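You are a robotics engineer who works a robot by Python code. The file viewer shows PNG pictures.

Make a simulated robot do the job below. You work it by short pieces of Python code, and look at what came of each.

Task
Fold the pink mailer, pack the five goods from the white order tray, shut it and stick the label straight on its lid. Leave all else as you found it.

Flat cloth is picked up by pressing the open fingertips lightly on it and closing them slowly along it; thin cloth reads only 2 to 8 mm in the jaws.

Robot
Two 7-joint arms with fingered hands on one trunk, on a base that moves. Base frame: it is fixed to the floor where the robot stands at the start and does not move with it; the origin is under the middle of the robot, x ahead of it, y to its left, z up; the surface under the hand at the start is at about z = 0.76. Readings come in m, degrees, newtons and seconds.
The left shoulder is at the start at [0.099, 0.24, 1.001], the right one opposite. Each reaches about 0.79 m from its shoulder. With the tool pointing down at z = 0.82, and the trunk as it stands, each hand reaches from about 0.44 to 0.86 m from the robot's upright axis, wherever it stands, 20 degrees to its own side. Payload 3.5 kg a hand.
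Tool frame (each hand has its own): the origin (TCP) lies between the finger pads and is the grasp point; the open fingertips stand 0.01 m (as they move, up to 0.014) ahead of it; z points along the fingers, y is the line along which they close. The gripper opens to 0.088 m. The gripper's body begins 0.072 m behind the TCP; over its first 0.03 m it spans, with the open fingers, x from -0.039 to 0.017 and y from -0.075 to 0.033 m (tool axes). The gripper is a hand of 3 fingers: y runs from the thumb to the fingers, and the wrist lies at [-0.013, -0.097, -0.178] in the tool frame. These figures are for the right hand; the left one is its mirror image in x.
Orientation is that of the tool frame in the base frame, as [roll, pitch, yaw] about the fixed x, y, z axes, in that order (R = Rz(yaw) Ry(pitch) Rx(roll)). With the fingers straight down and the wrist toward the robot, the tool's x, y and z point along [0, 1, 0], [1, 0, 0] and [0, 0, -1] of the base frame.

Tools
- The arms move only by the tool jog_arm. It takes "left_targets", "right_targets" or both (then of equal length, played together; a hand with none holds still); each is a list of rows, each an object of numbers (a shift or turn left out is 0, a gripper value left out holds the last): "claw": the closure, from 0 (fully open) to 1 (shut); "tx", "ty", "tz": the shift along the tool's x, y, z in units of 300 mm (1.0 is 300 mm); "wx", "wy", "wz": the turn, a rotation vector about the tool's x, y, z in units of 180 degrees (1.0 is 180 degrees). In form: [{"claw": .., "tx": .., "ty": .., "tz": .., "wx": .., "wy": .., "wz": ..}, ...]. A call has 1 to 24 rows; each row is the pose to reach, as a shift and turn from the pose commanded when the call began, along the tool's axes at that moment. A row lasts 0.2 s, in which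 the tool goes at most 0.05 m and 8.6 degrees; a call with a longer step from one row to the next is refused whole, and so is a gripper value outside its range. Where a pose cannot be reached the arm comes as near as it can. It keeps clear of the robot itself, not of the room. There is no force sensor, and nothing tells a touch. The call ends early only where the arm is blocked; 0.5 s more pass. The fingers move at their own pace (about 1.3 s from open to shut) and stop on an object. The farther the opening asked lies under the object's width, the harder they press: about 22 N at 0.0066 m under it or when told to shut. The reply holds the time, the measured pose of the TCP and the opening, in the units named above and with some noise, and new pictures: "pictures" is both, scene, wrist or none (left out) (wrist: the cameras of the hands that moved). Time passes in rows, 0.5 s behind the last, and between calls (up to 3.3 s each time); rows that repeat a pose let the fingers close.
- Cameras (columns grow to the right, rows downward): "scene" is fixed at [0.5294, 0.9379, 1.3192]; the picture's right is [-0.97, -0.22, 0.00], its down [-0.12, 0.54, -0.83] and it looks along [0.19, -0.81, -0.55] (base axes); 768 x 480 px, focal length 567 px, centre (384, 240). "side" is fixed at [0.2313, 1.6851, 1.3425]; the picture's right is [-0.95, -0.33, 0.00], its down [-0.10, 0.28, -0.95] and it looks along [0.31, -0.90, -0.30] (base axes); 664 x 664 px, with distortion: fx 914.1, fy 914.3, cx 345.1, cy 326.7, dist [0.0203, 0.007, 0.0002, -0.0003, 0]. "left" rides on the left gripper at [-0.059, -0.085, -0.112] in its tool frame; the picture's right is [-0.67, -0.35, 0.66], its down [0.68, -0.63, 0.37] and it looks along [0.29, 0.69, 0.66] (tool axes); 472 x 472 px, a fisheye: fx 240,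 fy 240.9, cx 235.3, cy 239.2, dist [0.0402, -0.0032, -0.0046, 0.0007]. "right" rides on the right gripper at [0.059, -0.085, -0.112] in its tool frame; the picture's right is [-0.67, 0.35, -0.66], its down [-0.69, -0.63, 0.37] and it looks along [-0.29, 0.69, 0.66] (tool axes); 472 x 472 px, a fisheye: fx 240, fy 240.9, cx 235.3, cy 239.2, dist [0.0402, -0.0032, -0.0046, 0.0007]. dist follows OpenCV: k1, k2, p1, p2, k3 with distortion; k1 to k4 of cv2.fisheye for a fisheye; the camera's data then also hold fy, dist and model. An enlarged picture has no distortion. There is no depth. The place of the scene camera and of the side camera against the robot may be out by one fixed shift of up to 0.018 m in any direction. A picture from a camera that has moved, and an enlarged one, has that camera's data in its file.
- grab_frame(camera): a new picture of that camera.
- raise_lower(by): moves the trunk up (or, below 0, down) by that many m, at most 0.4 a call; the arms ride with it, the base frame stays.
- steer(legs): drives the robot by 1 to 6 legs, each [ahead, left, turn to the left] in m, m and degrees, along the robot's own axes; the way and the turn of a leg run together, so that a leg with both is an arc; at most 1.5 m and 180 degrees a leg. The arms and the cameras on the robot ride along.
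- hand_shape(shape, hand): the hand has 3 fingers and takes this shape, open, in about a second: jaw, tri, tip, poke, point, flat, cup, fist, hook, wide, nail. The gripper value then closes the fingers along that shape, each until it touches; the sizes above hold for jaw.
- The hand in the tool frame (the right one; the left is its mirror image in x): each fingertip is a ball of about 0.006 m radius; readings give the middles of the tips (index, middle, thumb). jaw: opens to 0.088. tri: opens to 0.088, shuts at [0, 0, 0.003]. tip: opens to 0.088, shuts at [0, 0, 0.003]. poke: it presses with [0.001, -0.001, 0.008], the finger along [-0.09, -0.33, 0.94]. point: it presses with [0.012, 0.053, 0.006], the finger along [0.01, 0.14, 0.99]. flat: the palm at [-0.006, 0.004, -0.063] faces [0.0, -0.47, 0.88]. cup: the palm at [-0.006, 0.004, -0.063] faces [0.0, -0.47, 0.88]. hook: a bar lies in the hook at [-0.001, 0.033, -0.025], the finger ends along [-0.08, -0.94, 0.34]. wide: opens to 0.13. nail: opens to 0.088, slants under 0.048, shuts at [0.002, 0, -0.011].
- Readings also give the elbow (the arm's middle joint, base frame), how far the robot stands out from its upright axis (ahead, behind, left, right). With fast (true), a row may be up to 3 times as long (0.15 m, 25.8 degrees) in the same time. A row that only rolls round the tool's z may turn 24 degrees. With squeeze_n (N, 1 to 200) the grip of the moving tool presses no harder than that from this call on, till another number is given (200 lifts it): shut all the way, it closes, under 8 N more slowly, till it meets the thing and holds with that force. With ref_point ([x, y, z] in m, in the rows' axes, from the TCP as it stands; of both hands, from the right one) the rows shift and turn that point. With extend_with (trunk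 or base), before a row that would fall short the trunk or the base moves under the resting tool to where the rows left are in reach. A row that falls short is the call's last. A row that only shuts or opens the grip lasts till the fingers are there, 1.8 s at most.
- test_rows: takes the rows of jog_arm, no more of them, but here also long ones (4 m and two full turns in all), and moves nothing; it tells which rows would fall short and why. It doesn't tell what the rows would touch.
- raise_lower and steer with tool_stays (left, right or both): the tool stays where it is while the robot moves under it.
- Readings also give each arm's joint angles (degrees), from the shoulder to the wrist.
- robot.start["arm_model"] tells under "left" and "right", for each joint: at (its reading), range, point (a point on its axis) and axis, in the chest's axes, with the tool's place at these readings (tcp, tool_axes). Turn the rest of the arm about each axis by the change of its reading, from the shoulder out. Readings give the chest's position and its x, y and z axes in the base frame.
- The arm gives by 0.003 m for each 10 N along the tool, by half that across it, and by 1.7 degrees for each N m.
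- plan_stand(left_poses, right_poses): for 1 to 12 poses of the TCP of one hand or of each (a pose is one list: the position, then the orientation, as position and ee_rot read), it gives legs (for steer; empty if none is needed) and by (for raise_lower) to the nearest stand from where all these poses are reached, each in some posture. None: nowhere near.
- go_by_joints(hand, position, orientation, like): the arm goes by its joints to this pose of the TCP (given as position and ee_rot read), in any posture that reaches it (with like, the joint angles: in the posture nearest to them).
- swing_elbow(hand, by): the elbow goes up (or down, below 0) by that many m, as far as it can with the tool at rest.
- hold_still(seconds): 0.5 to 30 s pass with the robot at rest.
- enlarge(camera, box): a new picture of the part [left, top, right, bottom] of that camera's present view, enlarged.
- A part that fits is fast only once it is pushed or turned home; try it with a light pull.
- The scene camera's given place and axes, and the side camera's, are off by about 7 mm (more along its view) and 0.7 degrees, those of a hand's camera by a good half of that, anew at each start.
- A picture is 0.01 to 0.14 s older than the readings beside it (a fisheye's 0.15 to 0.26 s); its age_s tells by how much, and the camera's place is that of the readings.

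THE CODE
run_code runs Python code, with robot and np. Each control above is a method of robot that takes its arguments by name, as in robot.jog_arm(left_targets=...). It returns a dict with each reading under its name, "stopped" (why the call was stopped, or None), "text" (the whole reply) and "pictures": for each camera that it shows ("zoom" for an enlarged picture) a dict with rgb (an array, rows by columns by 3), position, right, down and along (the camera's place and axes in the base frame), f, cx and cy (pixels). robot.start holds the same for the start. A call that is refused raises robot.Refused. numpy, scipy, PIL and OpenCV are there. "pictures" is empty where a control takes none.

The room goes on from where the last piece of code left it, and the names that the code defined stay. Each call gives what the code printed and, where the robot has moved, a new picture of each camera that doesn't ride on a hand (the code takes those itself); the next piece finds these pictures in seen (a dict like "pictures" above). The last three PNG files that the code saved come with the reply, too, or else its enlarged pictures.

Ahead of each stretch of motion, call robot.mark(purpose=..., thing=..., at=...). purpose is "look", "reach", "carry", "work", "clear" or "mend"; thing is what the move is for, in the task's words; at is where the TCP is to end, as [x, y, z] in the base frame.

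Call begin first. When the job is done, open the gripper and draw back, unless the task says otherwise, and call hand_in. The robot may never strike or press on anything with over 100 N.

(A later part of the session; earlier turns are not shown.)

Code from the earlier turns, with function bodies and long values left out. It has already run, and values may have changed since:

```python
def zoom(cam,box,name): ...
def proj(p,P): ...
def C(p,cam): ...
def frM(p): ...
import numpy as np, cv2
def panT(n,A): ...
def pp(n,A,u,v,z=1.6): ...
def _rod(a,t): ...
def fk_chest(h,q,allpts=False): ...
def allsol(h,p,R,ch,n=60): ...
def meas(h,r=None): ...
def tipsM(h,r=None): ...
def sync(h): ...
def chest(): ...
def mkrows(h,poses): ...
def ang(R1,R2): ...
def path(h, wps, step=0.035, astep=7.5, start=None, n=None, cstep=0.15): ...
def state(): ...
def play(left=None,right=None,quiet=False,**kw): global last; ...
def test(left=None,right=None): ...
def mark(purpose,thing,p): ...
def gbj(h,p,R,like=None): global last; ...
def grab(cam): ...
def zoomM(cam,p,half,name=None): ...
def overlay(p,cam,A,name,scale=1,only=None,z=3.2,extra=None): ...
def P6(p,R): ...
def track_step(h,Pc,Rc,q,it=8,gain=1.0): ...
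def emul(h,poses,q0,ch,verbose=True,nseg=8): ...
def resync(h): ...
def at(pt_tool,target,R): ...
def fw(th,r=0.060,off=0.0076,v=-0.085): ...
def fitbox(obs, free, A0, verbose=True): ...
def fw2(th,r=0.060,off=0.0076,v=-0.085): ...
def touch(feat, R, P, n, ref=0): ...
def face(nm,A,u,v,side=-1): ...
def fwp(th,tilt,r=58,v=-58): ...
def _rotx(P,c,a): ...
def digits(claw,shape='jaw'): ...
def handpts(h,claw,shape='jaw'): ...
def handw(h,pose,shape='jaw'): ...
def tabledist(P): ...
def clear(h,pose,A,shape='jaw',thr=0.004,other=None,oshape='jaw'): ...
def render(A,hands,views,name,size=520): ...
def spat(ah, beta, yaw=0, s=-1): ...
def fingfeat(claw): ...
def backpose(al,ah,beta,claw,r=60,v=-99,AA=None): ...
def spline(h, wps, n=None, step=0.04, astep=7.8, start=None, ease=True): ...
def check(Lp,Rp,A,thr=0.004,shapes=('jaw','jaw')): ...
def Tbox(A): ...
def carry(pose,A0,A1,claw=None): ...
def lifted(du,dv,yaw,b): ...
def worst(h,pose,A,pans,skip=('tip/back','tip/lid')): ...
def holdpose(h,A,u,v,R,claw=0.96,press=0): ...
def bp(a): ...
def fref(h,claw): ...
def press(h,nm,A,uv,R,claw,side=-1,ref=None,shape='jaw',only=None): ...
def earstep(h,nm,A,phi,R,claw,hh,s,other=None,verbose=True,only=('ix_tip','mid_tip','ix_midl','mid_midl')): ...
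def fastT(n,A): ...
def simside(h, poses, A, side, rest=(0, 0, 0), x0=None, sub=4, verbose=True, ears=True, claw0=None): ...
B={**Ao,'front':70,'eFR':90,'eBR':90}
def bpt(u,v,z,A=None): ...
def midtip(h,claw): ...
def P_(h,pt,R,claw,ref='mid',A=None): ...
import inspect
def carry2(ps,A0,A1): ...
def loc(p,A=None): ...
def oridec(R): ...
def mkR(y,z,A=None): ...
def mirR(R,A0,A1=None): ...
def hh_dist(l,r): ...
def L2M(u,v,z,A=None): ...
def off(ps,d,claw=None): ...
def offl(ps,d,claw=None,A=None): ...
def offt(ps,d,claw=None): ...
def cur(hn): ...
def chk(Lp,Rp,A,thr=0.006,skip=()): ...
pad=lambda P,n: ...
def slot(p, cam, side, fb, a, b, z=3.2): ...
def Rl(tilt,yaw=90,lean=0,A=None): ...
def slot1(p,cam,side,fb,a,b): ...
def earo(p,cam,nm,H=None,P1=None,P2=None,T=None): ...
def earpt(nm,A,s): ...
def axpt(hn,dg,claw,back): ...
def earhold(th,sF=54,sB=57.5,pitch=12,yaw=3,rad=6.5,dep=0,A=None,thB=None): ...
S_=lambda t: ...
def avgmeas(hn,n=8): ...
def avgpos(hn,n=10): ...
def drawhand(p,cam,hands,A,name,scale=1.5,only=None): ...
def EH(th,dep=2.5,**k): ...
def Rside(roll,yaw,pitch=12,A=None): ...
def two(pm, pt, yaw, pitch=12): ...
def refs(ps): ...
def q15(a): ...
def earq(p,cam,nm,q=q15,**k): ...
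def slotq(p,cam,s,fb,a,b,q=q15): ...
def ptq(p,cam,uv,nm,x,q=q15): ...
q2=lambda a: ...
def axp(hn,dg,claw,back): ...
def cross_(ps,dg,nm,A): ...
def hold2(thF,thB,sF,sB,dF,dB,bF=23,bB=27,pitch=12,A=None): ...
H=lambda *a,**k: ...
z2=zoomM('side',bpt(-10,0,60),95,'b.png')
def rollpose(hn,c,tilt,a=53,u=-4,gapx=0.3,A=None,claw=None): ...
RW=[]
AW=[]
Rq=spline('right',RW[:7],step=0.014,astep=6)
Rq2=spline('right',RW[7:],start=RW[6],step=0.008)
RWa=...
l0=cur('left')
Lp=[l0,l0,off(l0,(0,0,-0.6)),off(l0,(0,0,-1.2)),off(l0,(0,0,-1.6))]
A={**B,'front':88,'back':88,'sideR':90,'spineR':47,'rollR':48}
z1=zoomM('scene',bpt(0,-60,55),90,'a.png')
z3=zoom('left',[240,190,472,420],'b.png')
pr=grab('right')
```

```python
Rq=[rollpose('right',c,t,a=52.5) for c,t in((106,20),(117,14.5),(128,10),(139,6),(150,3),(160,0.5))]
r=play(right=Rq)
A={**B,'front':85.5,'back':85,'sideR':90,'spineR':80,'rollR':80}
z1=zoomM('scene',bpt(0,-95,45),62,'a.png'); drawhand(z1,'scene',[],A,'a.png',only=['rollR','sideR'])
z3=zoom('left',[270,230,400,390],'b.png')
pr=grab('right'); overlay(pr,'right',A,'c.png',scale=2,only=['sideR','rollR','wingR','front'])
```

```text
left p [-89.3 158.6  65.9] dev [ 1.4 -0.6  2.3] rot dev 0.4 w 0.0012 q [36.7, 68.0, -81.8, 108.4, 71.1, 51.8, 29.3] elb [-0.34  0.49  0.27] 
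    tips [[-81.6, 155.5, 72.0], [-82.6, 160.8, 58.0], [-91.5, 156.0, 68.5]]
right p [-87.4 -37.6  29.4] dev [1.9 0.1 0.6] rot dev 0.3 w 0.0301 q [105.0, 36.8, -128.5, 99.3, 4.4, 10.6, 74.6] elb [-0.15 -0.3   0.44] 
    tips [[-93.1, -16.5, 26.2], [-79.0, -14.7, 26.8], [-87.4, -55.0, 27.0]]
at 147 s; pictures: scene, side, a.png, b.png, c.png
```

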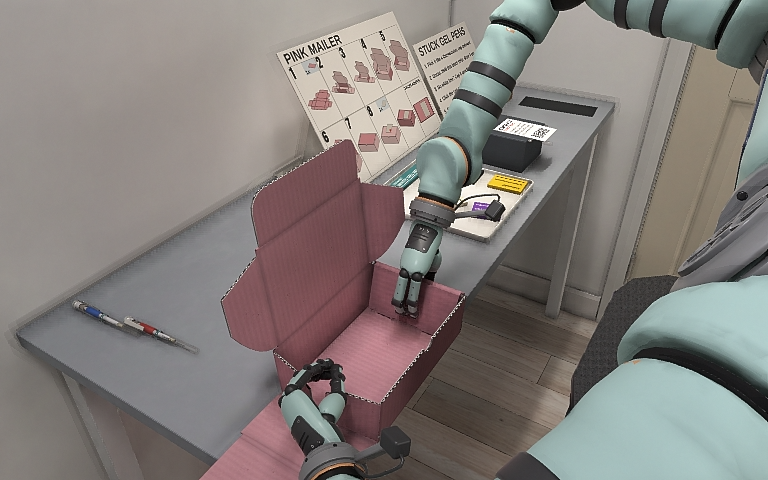

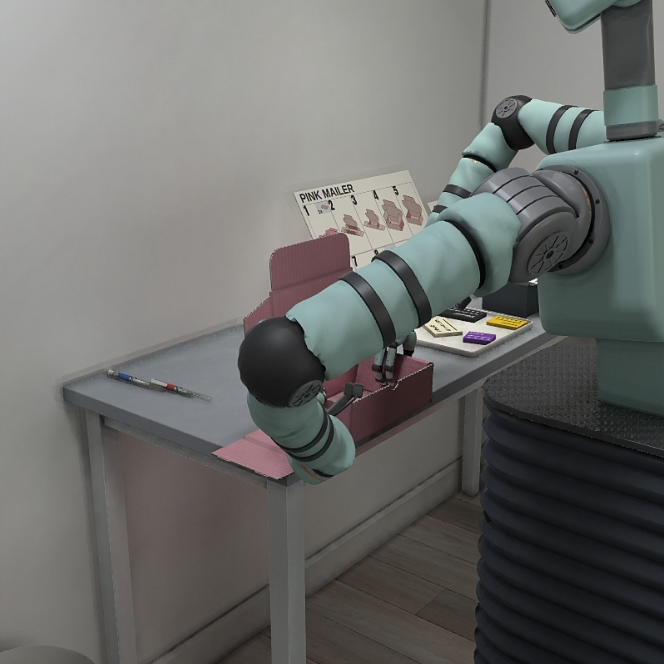

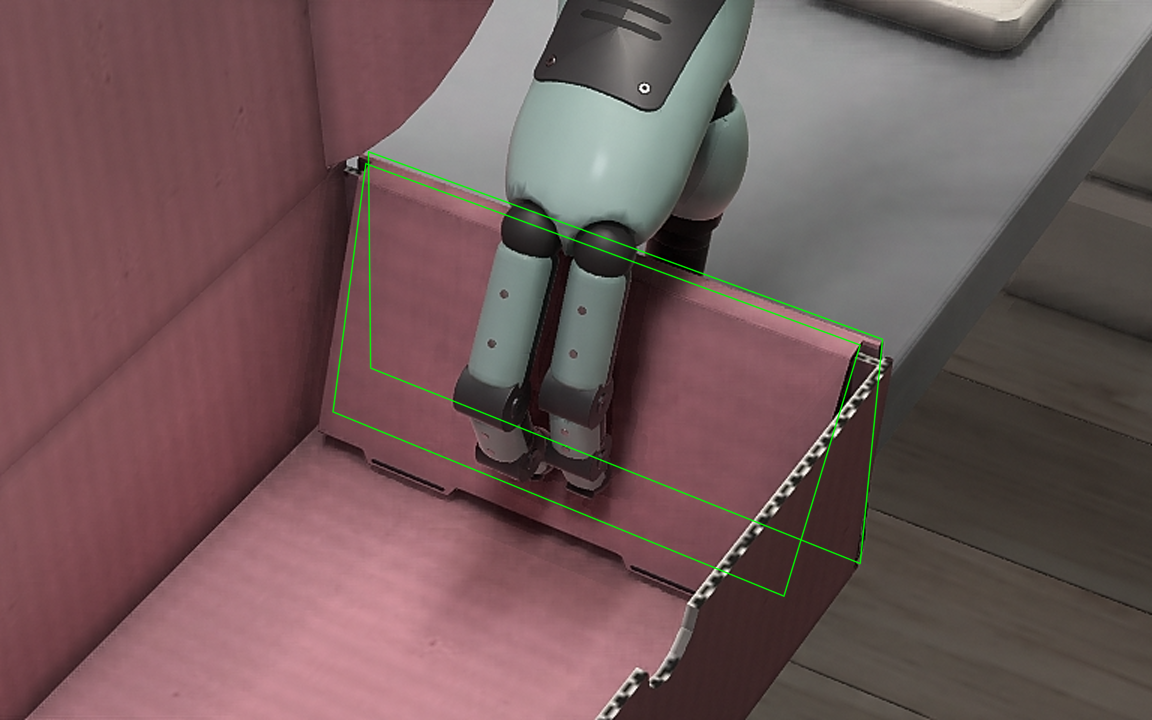

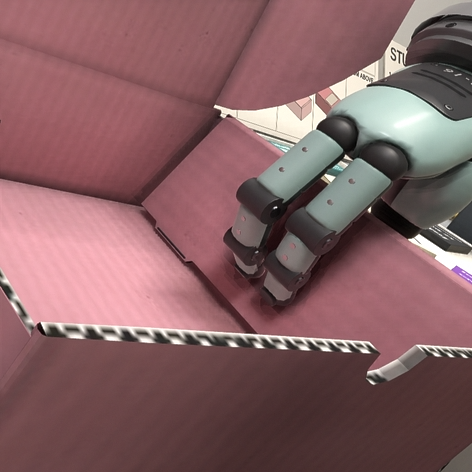

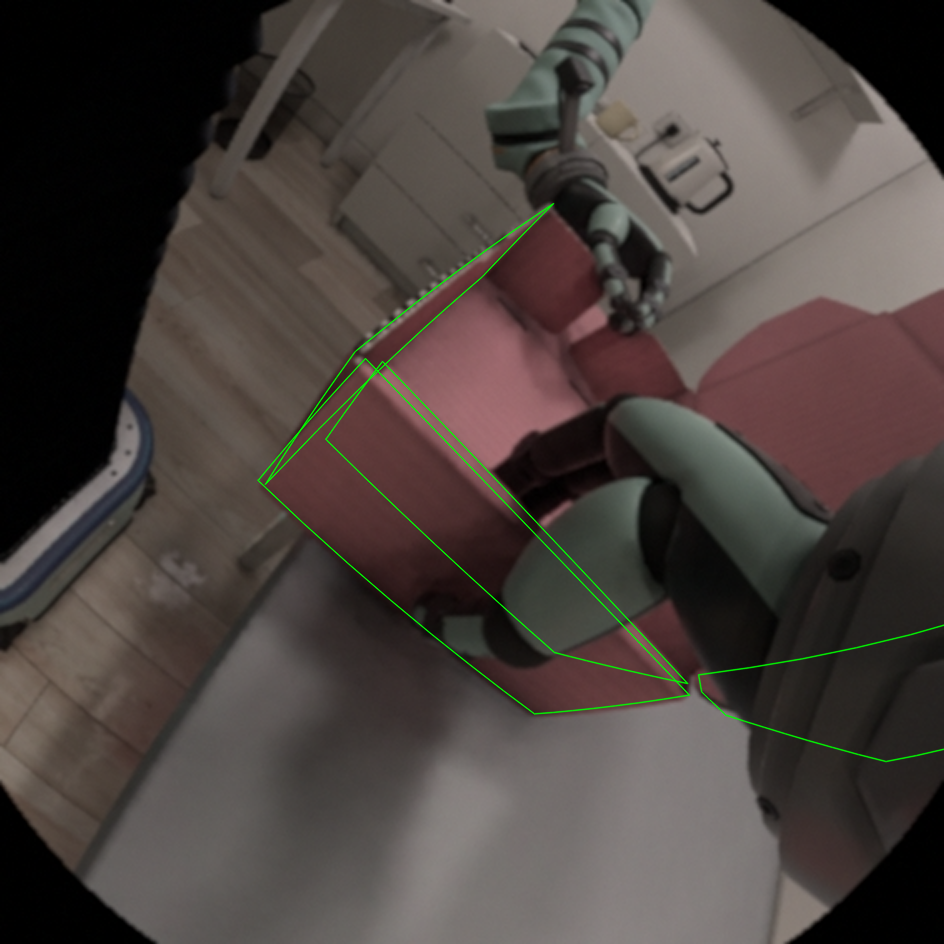

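```python
Rq=[rollpose('right',c,t,a=52.5,claw=cl) for c,t,cl in((168,-1.5,None),(175,-2.5,None),(180,-3,0.93))]
Rq.append((Rq[-1][0],Rq[-1][1],1.0))
r=play(right=Rq)
A={**B,'front':85.5,'back':85,'sideR':90,'spineR':90,'rollR':90}
z1=zoomM('scene',bpt(0,-95,35),55,'a.png')
z3=zoom('left',[280,240,380,360],'b.png')
```

```text
left p [-91.8 158.5  65.4] dev [-1.  -0.6  1.8] rot dev 0.3 w 0.0018 q [36.6, 67.8, -81.8, 108.3, 71.1, 51.9, 29.1] elb [-0.34  0.49  0.27] 
    tips [[-83.9, 155.4, 71.8], [-83.9, 160.1, 57.4], [-95.6, 155.1, 68.3]]
right p [-88.  -43.4  28.4] dev [1.1 1.4 5.6] rot dev 0.5 w 0.0235 q [107.8, 34.5, -131.8, 99.2, 5.1, 10.4, 76.4] elb [-0.14 -0.28  0.45] 
    tips [[-93.2, -26.3, 24.9], [-78.8, -24.9, 26.2], [-87.5, -57.6, 28.2]]
at 148 s; pictures: scene, side, a.png, b.png
```

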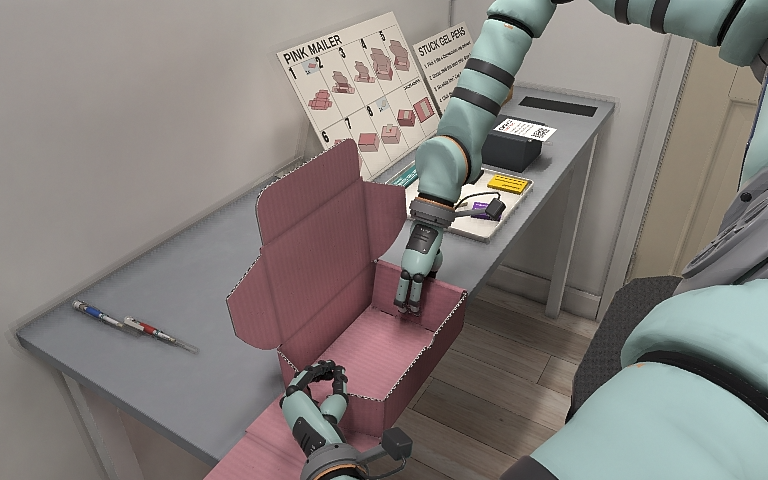

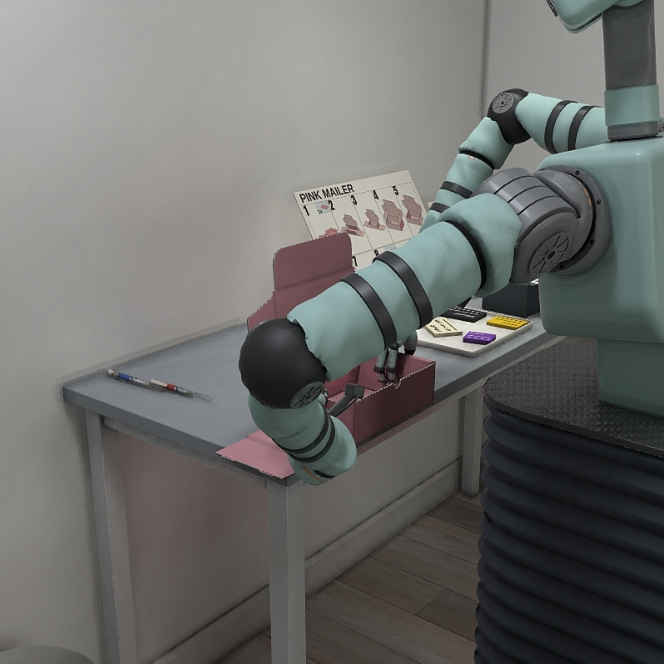

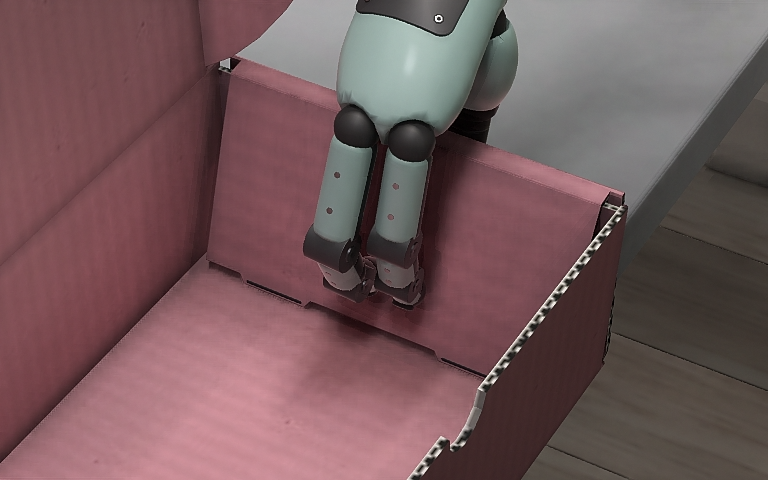

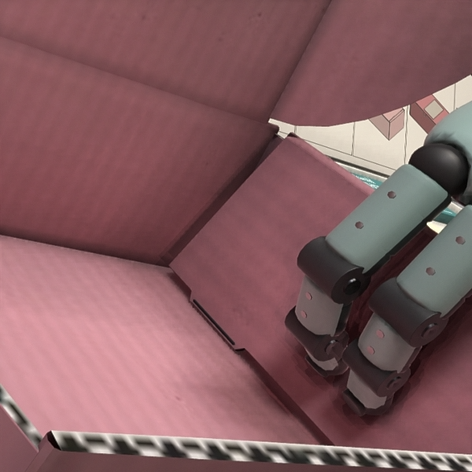

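```python
r0=cur('right')
r=play(right=[off(r0,(0,0.7,3)),off(r0,(0,1.5,6)),off(r0,(0,1.5,6.5))])
z1=zoomM('scene',bpt(0,-95,25),45,'a.png')
z3=zoom('left',[290,260,370,350],'b.png'); z4=zoom('right',[110,150,370,400],'c.png')
```

```text
left p [-90.8 158.4  65.3] dev [ 0.  -0.8  1.7] rot dev 0.1 w 0.0015 q [36.5, 67.9, -81.8, 108.4, 70.9, 52.0, 29.1] elb [-0.34  0.49  0.27] 
    tips [[-82.9, 155.3, 71.7], [-82.9, 159.9, 57.3], [-94.1, 154.4, 67.4]]
right p [-88.1 -46.3  29.4] dev [ 1.  -2.9  0.1] rot dev 0.2 w 0.0146 q [108.6, 34.3, -132.4, 99.5, 5.4, 10.4, 76.8] elb [-0.15 -0.28  0.45] 
    tips [[-93.4, -38.0, 26.5], [-79.5, -36.4, 27.3], [-89.2, -53.4, 30.1]]
at 150 s; pictures: scene, side, a.png, b.png, c.png
```

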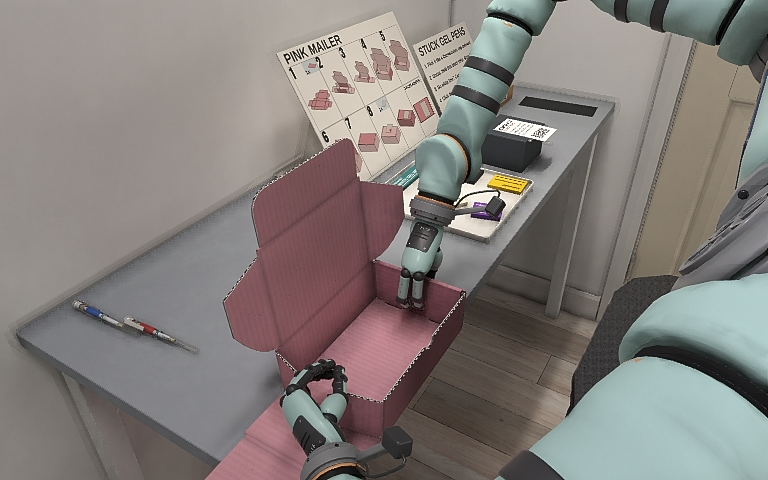

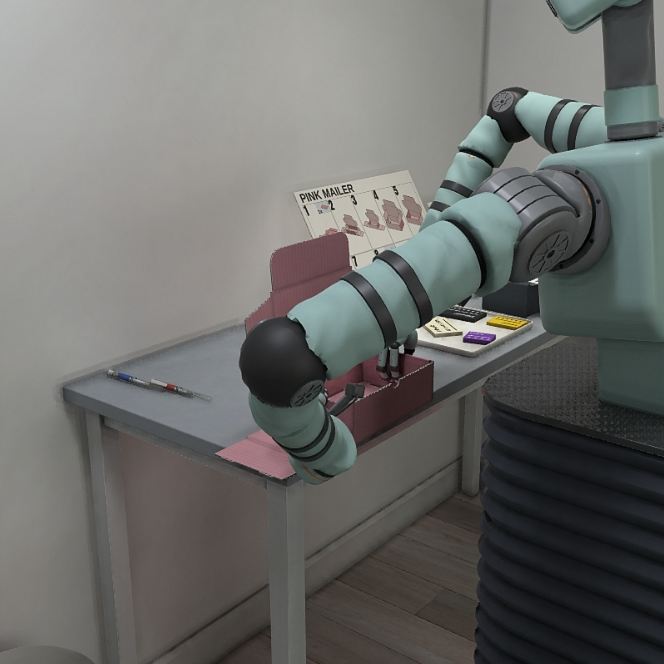

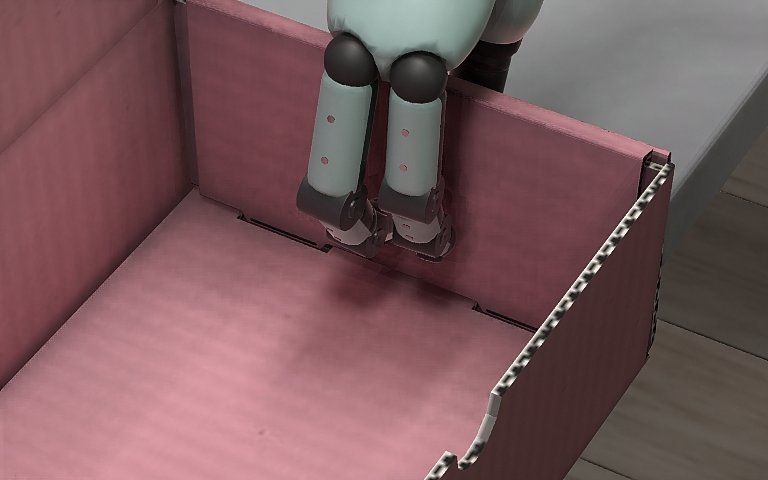

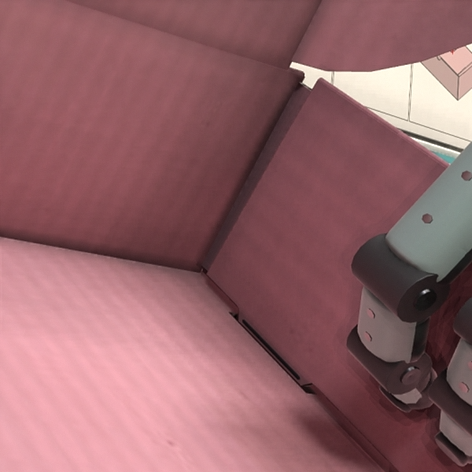

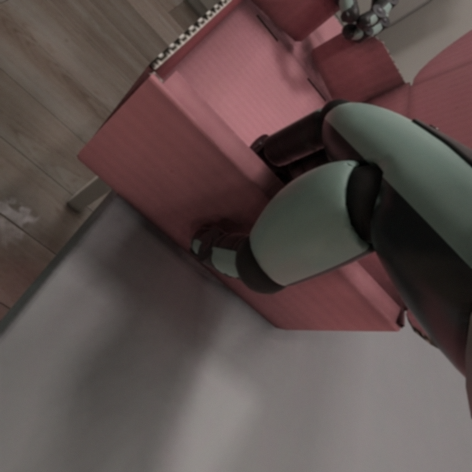

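```python
z1=zoomM('scene',bpt(0,10,50),125,'a.png'); z2=zoomM('side',bpt(-10,150,20),110,'b.png')
B.update(sideR=90,spineR=90,rollR=90,eFR=90,eBR=90,eFL=80,eBL=78)
drawhand(z1,'scene',[],B,'a.png',only=['front','back','sideR','base','sideL']); drawhand(z2,'side',[],B,'b.png',only=['front','sideL','rollL'])
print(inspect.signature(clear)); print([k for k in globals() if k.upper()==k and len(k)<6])
```

```text
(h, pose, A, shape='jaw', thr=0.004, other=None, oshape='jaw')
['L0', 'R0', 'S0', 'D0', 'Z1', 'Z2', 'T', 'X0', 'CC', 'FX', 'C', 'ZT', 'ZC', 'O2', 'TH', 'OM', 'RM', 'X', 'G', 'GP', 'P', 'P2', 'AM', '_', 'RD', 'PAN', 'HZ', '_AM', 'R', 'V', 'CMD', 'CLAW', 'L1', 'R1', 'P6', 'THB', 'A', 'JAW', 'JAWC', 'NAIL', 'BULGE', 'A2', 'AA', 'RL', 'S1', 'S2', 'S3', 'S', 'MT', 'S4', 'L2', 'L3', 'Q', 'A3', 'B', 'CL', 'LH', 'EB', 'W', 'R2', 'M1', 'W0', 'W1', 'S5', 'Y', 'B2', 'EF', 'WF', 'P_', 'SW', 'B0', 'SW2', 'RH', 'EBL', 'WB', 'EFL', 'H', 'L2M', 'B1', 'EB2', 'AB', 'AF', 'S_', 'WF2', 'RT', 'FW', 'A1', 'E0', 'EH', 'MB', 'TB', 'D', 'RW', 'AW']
at 150 s; pictures: a.png, b.png
```

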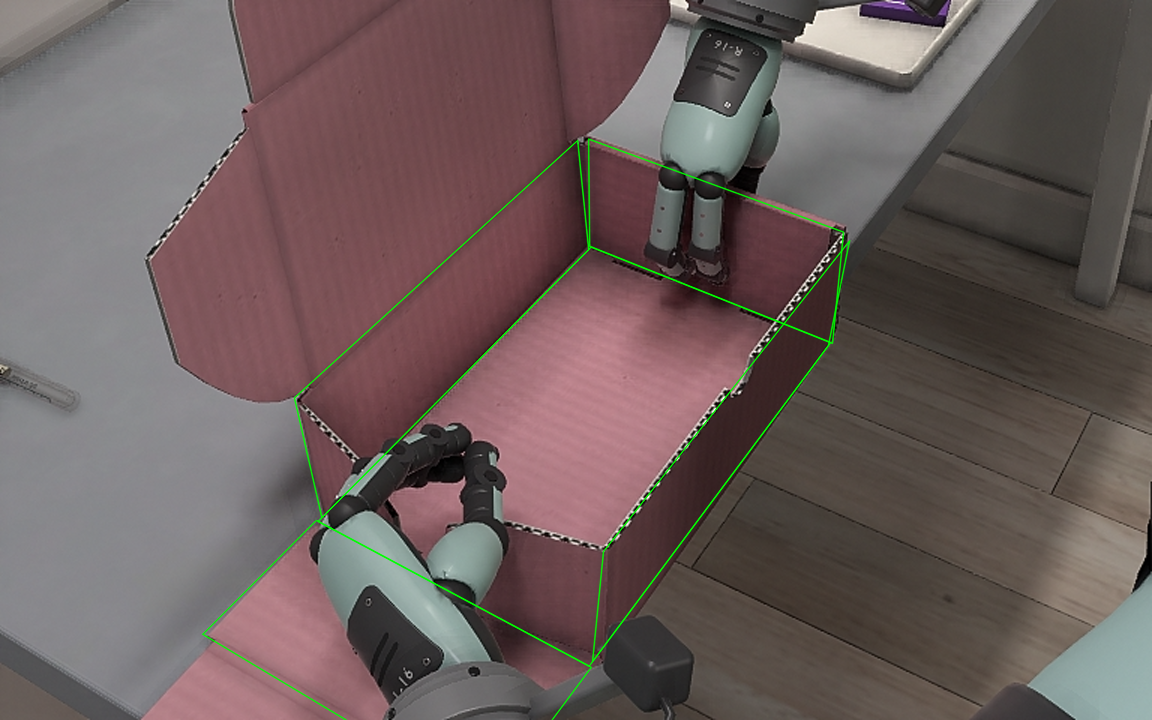

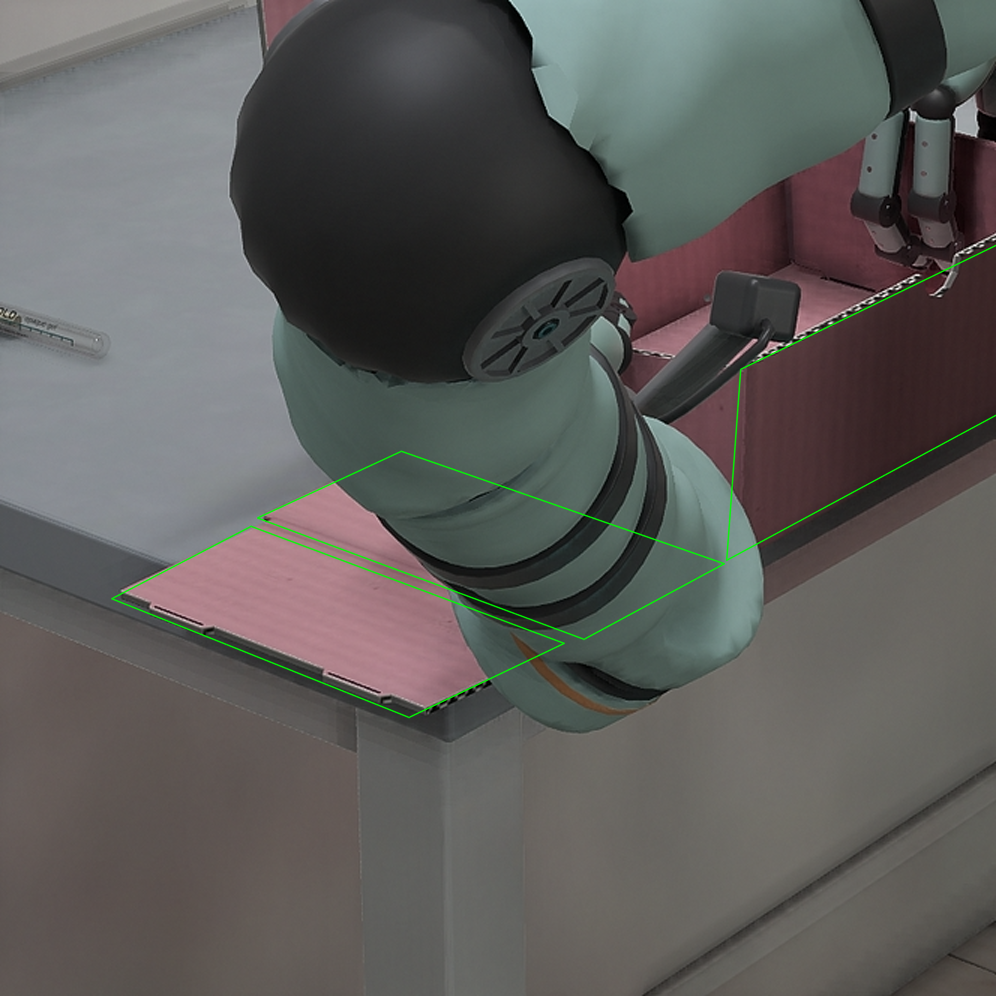

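```python
o1=earq(z1,'scene','eBL',H=(301,399))+earq(z1,'scene','eFL',H=(605,548))+ptq(z1,'scene',(209,635),'sideL',(71,180.5,3.2))+ptq(z1,'scene',(846,226),'sideR',(-71,-180.5,0))+slotq(z1,'scene','R','B',(613,261),(662,278))
o2=ptq(z2,'side',(120,595),'rollL',(64,253,1.6))+ptq(z2,'side',(428,711),'rollL',(-64,253,1.6))+ptq(z2,'side',(264,517),'sideL',(71,180.5,3.2))+earq(z2,'side','eFL',H=(744,366))
A=fitbox(o1+o2,['du','dv','yaw','front','back'],B); B.update(A); B.update(eFL=84,eBL=83)
Bn={**B,'dv':B['dv']+15}
l0=cur('left'); r0=cur('right')
def LP(u,v,z,roll,yaw,pitch,c,A=None): return (bpt(u,v,z,A=A or Bn),Rside(roll,yaw,pitch,A or Bn),c)
Lw=[offl(l0,(0,3,24),0.9),LP(-5,170,85,10,8,12,0.88),LP(-5,255,45,6,3,9,0.88),LP(-5,274,0,4,0,7,0.88),LP(-5,262,-19,3,0,6,0.88),LP(-5,232,-21,3,0,6,0.88)]
Lp=spline('left',Lw,step=0.036)
Rp=[r0,r0]+[off(r0,(0,15*t,0)) for t in(0.2,0.5,0.8,1)]
chk(Lp,None,Bn,0.012); test(left=Lp,right=pad(Rp,len(Lp)))
LW=[];AW=[]
for sd,c,a,roll,pit,cl in((0,0,47,3,6,0.88),(15,3,46,8,8,0.88),(32,8,46,22,14,0.85),(50,13,47,42,26,0.75),(67,17,48,63,40,0.6),(81,21,50,80,53,0.45),(89,30,53,90,62,0.38)):
    A={**Bn,'sideL':sd,'spineL':c/2,'rollL':c/2}; R=Rside(roll,0,pit,Bn)
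    ps,part,lc=press('left','rollL',A,(-4,186.5+a),R,cl,ref=fref('left',cl)); LW.append(ps); AW.append(A)
    tp=panT('rollL',A); print(sd,c,np.round(loc(ps[0],Bn)),part,lc-[0,186.5,0],{k:v for k,v in clear('left',ps,A,thr=0.006).items()})
```

```text
{'du': -85.8, 'dv': 58.8, 'yaw': 2.2, 'front': 87.9, 'eFL': 80, 'eFR': 90, 'back': 85.0, 'dz': 0, 'pitch': 0, 'lid': -2.5, 'eBL': 78, 'wingR': 33, 'wingL': 0, 'eBR': 90, 'sideR': 90, 'spineR': 90, 'rollR': 90} [-0.3  0.7  0.2 -1.8 -0.1 -2.1 -0.8 -0.5  0.4 -1.1 -0.2  0.1  1.6  3.2 -2.3  3.8  0.9 -2.1  0.1  1.4]
0 L [-2 92 88]  | R [  -8 -117   29] eFR:ix_tip -6 eBR:mid_tip -1 sideR:ix_tip -6 spineR:ix_prox 8 rollR:ix_tip -6 | 
1 L [ -3 124  87]  | R [  -8 -117   29]  | 
2 L [ -5 165  85]  | R [  -8 -117   29]  | 
3 L [ -5 198  79]  | R [  -8 -117   29]  | 
4 L [ -5 231  64]  | R [  -8 -117   29]  | 
5 L [ -5 256  44]  | R [  -8 -117   29]  | 
6 L [ -5 272  14] rollL:mid_tip 11 table:flange -16 | R [  -8 -117   29]  | 
7 L [ -5 264 -18] rollL:ix_tip 9 table:flange -50 | R [  -8 -117   29]  | 
8 L [ -5 232 -21] rollL:ix_prox 3 table:flange -53 | R [  -8 -117   29]  | 
every row is in reach
left fingertips at the last pose, as now bent (base frame): [[0.731, 0.635, 0.744], [0.731, 0.636, 0.73], [0.721, 0.64, 0.741]]
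right fingertips at the last pose, as now bent (base frame): [[0.614, 0.334, 0.787], [0.629, 0.33, 0.788], [0.614, 0.318, 0.79]]
0 0 [-15. 237. -17.] ix_midl [ 9.  65.5 -7. ] {'ix_prox/rollL': 3, 'ix_midl/rollL': 0, 'ix_tip/rollL': 4, 'ix_prox/table': -13, 'ix_midl/table': -16, 'ix_tip/table': -17, 'mid_prox/table': -29, 'mid_midl/table': -31, 'mid_tip/table': -31, 'thenar/table': -23, 'th_prox/table': -23, 'th_tip/table': -24, 'palm/table': -33, 'flange/table': -39, 'wrist/table': 2}
15 3 [-15. 236.  21.] ix_midl [ 4.  57.5 -7. ] {'ix_midl/rollL': 0, 'ix_tip/rollL': 1, 'palm/table': 5, 'flange/table': -6, 'wrist/table': 4}
32 8 [-16. 223.  59.] ix_midl [ 1.  59.5 -7. ] {'ix_midl/rollL': 0, 'ix_tip/rollL': 1}
50 13 [-18. 198.  89.] ix_midl [-3.  62.5 -7. ] {'ix_midl/rollL': 0, 'ix_tip/rollL': 0}
67 17 [-16. 169. 105.] ix_tip [-10.   49.5  -6. ] {'ix_midl/rollL': 1, 'ix_tip/rollL': 0, 'mid_midl/rollL': 5, 'mid_tip/rollL': 4}
81 21 [-11. 144. 112.] ix_tip [-11.   50.5  -6. ] {'ix_midl/rollL': 4, 'ix_tip/rollL': 0, 'mid_midl/rollL': 3, 'mid_tip/rollL': 1}
89 30 [ -6. 122. 115.] mid_tip [ 3.  53.5 -6. ] {'ix_tip/rollL': 1, 'mid_midl/rollL': 5, 'mid_tip/rollL': 0}
at 150 s; pictures: scene, side
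```

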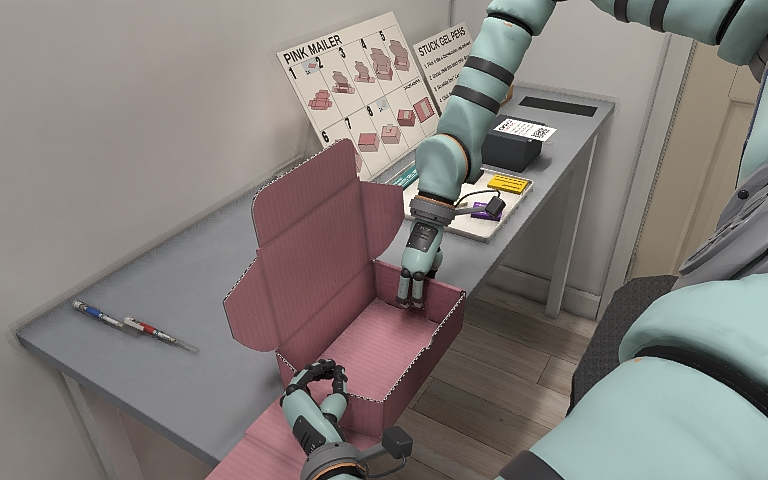

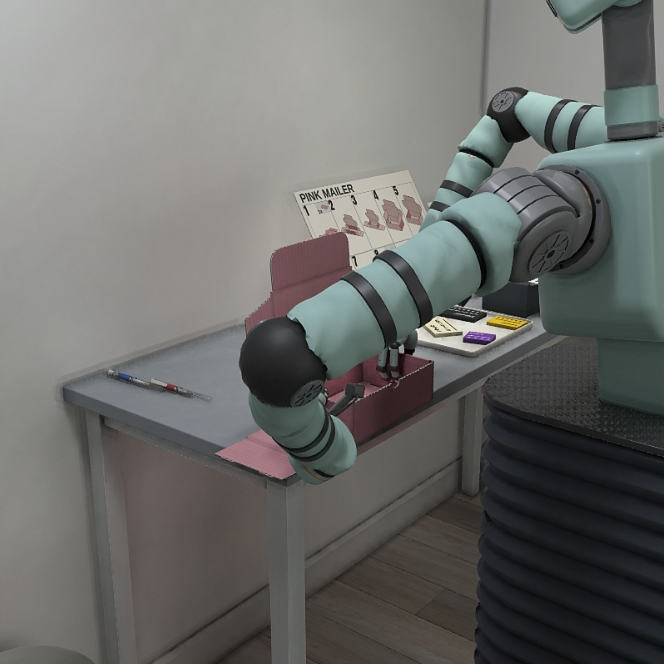

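```python
mark('reach','left side flap of the pink mailer',Lp[-1][0])
r=play(left=Lp[:7],right=pad(Rp,7))
B.update(Bn)
pl=grab('left'); overlay(pl,'left',B,'a.png',scale=2)
z2=zoomM('side',bpt(-10,200,10),90,'b.png'); drawhand(z2,'side',[('left',cur('left'))],B,'b.png',only=['front','sideL','rollL'])
z1=zoomM('scene',bpt(0,30,40),125,'c.png'); drawhand(z1,'scene',[],B,'c.png',only=['front','back','sideR','base','sideL','eFL','eBL'])
for u in(-0.13,-0.08,-0.02): print(np.round(proj(C(pl,'left'),frM(np.array([u,0.288,0])))[0]*2))
```

```text
left p [-99.8 343.2  11.6] dev [ 1.4 -1.8 -2.3] rot dev 0.4 w 0.0104 q [39.2, 68.6, -94.0, 65.5, 23.4, 84.2, 78.5] elb [-0.34  0.49  0.27] 
    tips [[-89.1, 339.8, 16.4], [-88.9, 341.1, 3.9], [-111.3, 340.0, 10.1]]
right p [-88.8 -29.1  29.2] dev [ 0.3 -0.8 -0.1] rot dev 0.1 w 0.011 q [108.7, 31.7, -131.8, 98.1, 6.4, 9.9, 78.0] elb [-0.15 -0.27  0.45] 
    tips [[-94.7, -20.4, 27.4], [-80.4, -19.5, 27.5], [-90.9, -36.7, 28.4]]
[601. 666.]
[540. 574.]
[486. 493.]
at 152 s; pictures: scene, side, a.png, b.png, c.png
```

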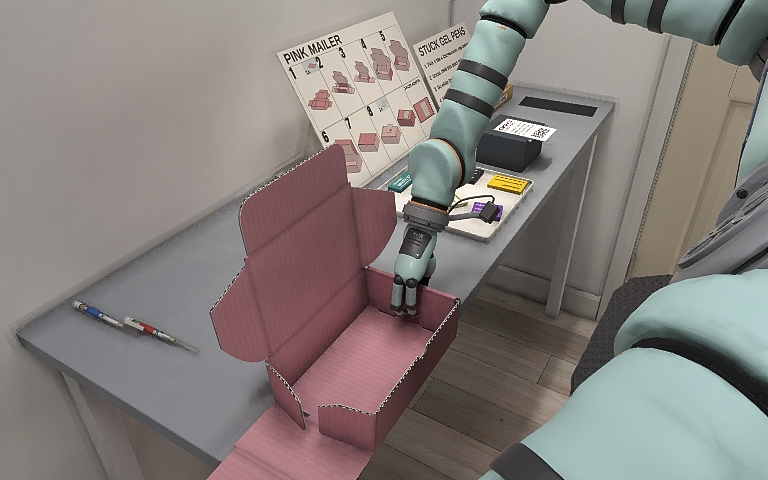

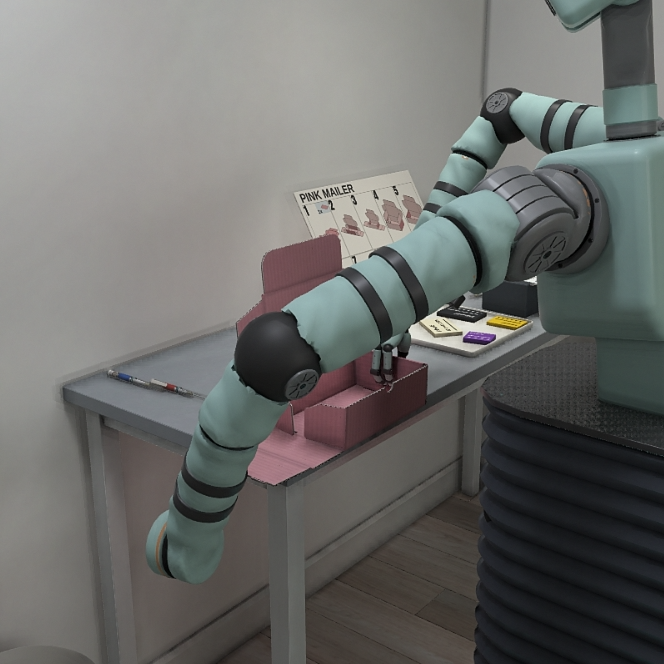

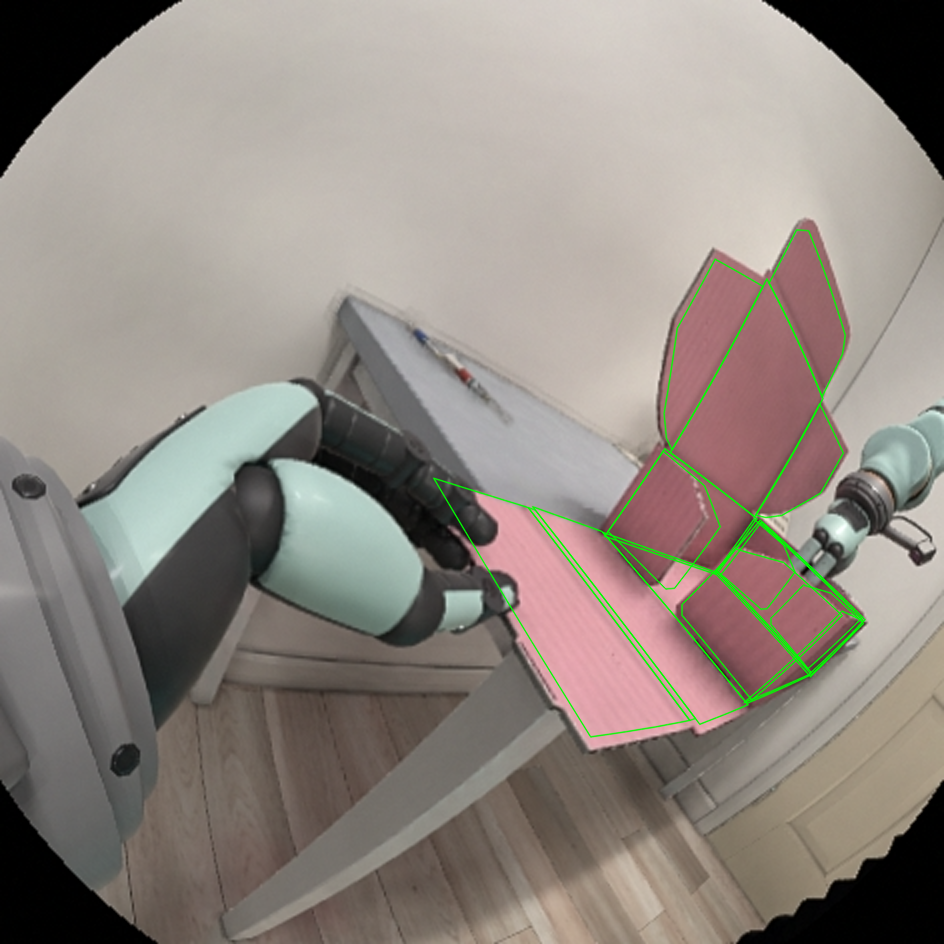

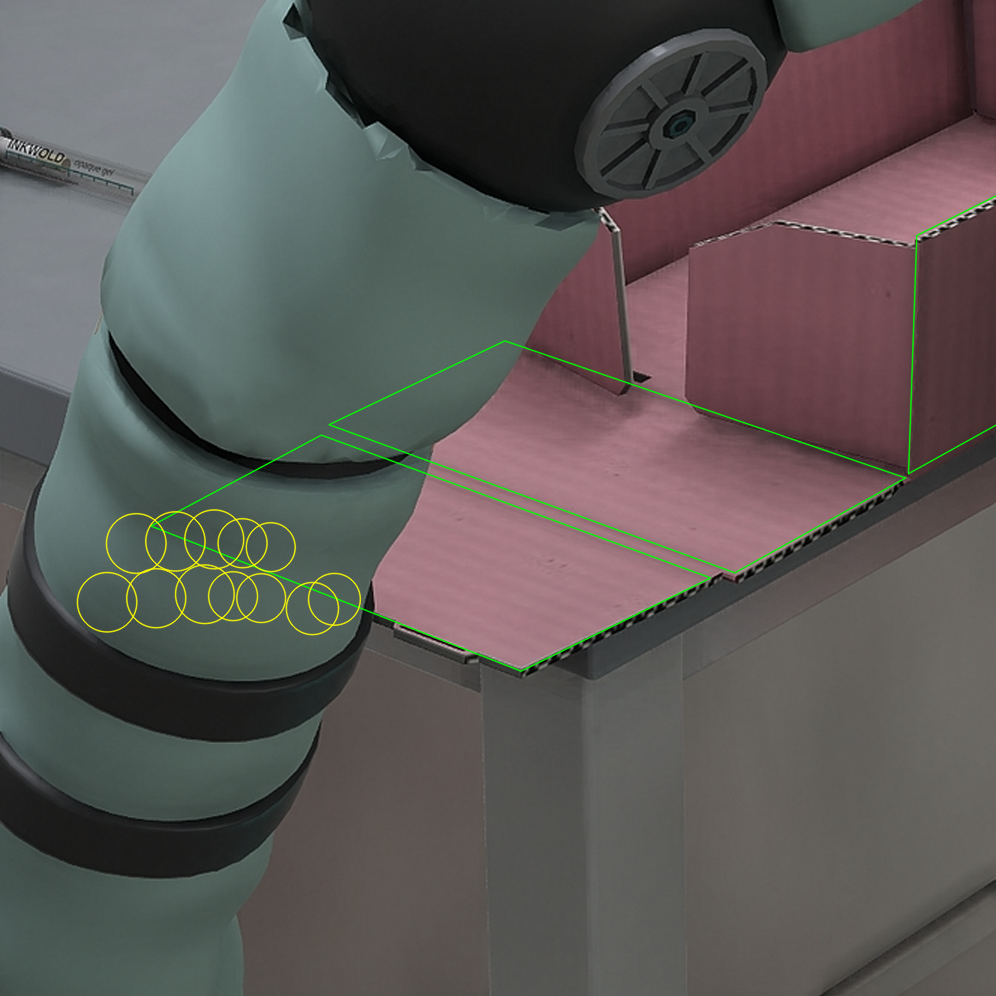

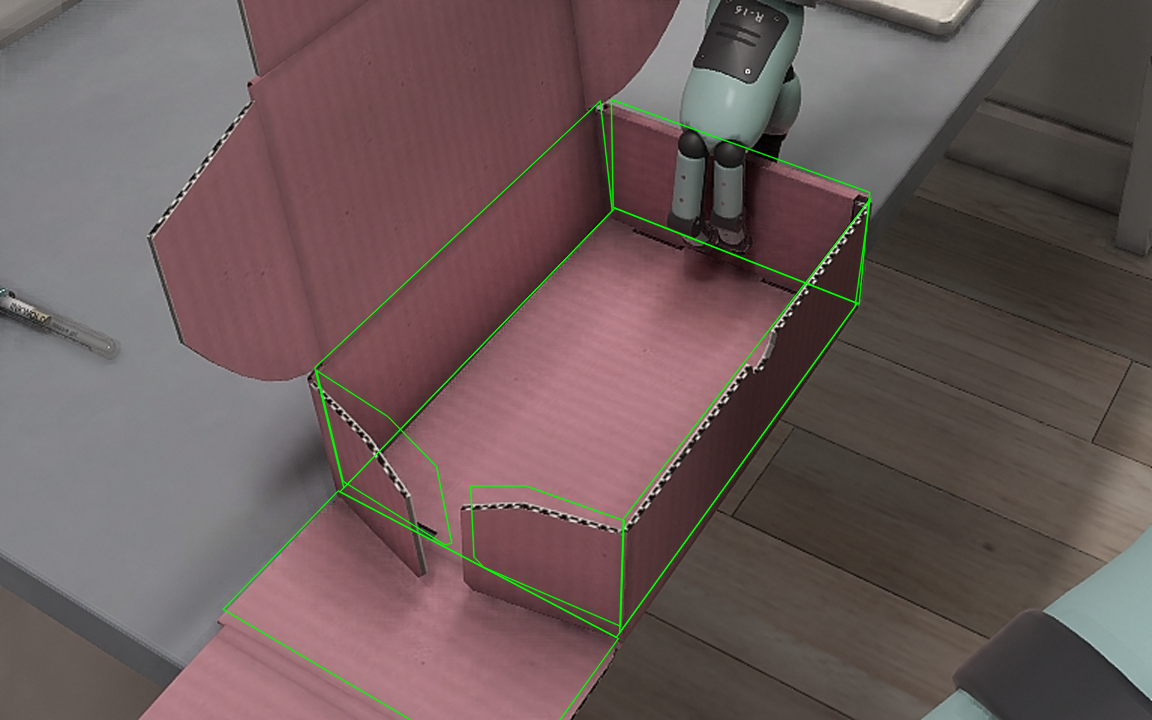

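```python
o1=earq(z1,'scene','eBL',H=(311,378),P1=(372,445),P2=(408,496),T=(422,570))+earq(z1,'scene','eFL',H=(624,528),P1=(527,505),P2=(463,509),T=(465,583))+ptq(z1,'scene',(218,622),'sideL',(71,180.5,3.2))+slotq(z1,'scene','R','B',(633,230),(683,247))+ptq(z1,'scene',(869,196),'sideR',(-71,-180.5,0))
o2=earq(z2,'side','eBL',P2=(615,229),T=(629,385))+earq(z2,'side','eFL',H=(914,243),P1=(775,223),P2=(692,247),T=(687,402))+ptq(z2,'side',(524,674),'rollL',(-64,253,1.6))+ptq(z2,'side',(735,577),'sideL',(-71,180.5,1.6))
A=fitbox(o1+o2,['du','dv','yaw','front','back','eFL','eBL'],B); B.update(A)
for nm in('eFL','eBL'):
    t=-1 if nm[1]=='F' else 1; x=loc(pp(nm,B,t*73.5,107.5+61.5,0)); print(nm,np.round(x,1),np.degrees(np.arctan2(x[2]-1.6,x[1]-110.5)-np.arcsin(1.6/np.hypot(x[2]-1.6,x[1]-110.5))))
zoomM('scene',bpt(0,115,20),55,'a.png')
```

```text
{'du': -87.4, 'dv': 77.7, 'yaw': 2.8, 'front': 87.8, 'eFL': 78.0, 'eFR': 90, 'back': 85.0, 'dz': 0, 'pitch': 0, 'lid': -2.5, 'eBL': 71.3, 'wingR': 33, 'wingL': 0, 'eBR': 90, 'sideR': 90, 'spineR': 90, 'rollR': 90} [ 1.2  1.  -2.4 -4.9  0.1 -0.1  1.8  1.8  0.7  0.8 -4.4 -1.3 -0.9 -0.6  0.1 -2.5  1.3 -2.4  0.6 -1.2 -0.1  0.1 -0.5 -1.3  0.1  2.2 -0.4 -0.4  2.5  2.  -0.6
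  0.7 -1.2  2.8  0.1 -2.1 -0.2  4.4  0.8  2.3]
eFL [-10.4 121.9   7.4] 19.827912831280926
eBL [ 12.8 128.7  10.1] 20.483390330346698
at 152 s; pictures: a.png
```

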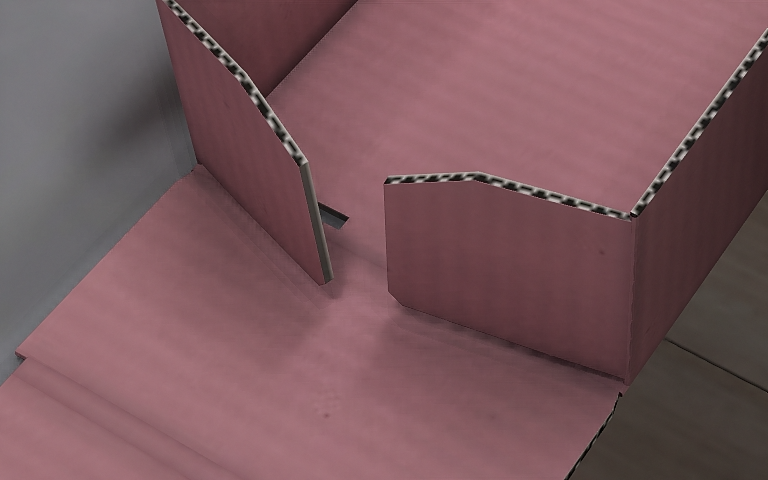

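```python
def LP(u,v,z,roll,yaw,pitch,c): return (bpt(u,v,z),Rside(roll,yaw,pitch,B),c)
La=spline('left',[LP(-2,250,42,4,0,11,0.75),LP(0,175,43,4,0,12,0.55),LP(0,135,42,4,0,12,0.55),LP(0,103,42,4,0,12,0.55)],step=0.036)
Lb=spline('left',[LP(0,150,43,4,0,12,0.6),LP(-3,245,38,4,0,10,0.85),LP(-5,274,3,4,0,7,0.88)],start=La[-1],step=0.042)
chk(La+Lb,None,B,0.008,skip=('table',)); 
for p in La+Lb: print({k:v for k,v in clear('left',p,B,thr=0.005).items() if 'table' in k},end=' ')
test(left=La+Lb)
mark('mend','left ears of the pink mailer',La[-1][0])
r=play(left=La+Lb)
z1=zoomM('scene',bpt(0,115,20),55,'a.png'); pl=grab('left'); overlay(pl,'left',B,'b.png',scale=2)
```

```text
0 L [ -2 252  42]  | R [  -7 -106   29] eFR:th_tip -2 eBR:mid_tip 1 sideR:th_tip -5 spineR:thenar 2 rollR:ix_tip -3 | 
1 L [ -2 227  43]  | R [  -7 -106   29]  | 
2 L [  0 194  43]  | R [  -7 -106   29]  | 
3 L [  0 163  43]  | R [  -7 -106   29]  | 
4 L [  0 133  42] eFL:th_tip 6 eBL:ix_tip -3 | R [  -7 -106   29]  | 
5 L [  0 103  42] eFL:th_prox -8 eBL:ix_midl -7 | R [  -7 -106   29]  | 
6 L [  0 141  43] eBL:ix_tip 3 | R [  -7 -106   29]  | 
7 L [ -1 179  43]  | R [  -7 -106   29]  | 
8 L [ -2 219  41]  | R [  -7 -106   29]  | 
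9 L [ -3 251  36]  | R [  -7 -106   29]  | 
10 L [ -5 274   3]  | R [  -7 -106   29]  | 
{} {} {} {} {} {} {} {} {} {} {'ix_midl/table': 4, 'ix_tip/table': 2, 'mid_prox/table': -9, 'mid_midl/table': -11, 'mid_tip/table': -11, 'thenar/table': -2, 'th_prox/table': -3, 'th_tip/table': -4, 'palm/table': -13, 'flange/table': -17, 'wrist/table': -2} every row is in reach
left fingertips at the last pose, as now bent (base frame): [[0.745, 0.679, 0.768], [0.746, 0.68, 0.754], [0.724, 0.686, 0.762]]
left p [-107.3  352.8    2.8] dev [-1.5  1.7 -0.2] rot dev 0.2 w 0.0121 q [38.1, 67.6, -94.3, 62.4, 21.9, 87.4, 78.7] elb [-0.34  0.49  0.27] 
    tips [[-97.5, 348.7, 8.3], [-96.7, 352.0, -6.2], [-118.4, 351.1, 2.5]]
right p [-88.8 -29.2  29. ] dev [ 0.3 -0.9 -0.3] rot dev 0.1 w 0.0107 q [109.0, 31.8, -131.9, 98.3, 6.5, 9.8, 78.1] elb [-0.14 -0.27  0.45] 
    tips [[-94.7, -20.5, 27.2], [-80.3, -19.6, 27.3], [-90.8, -36.8, 28.2]]
at 154 s; pictures: scene, side, a.png, b.png
```

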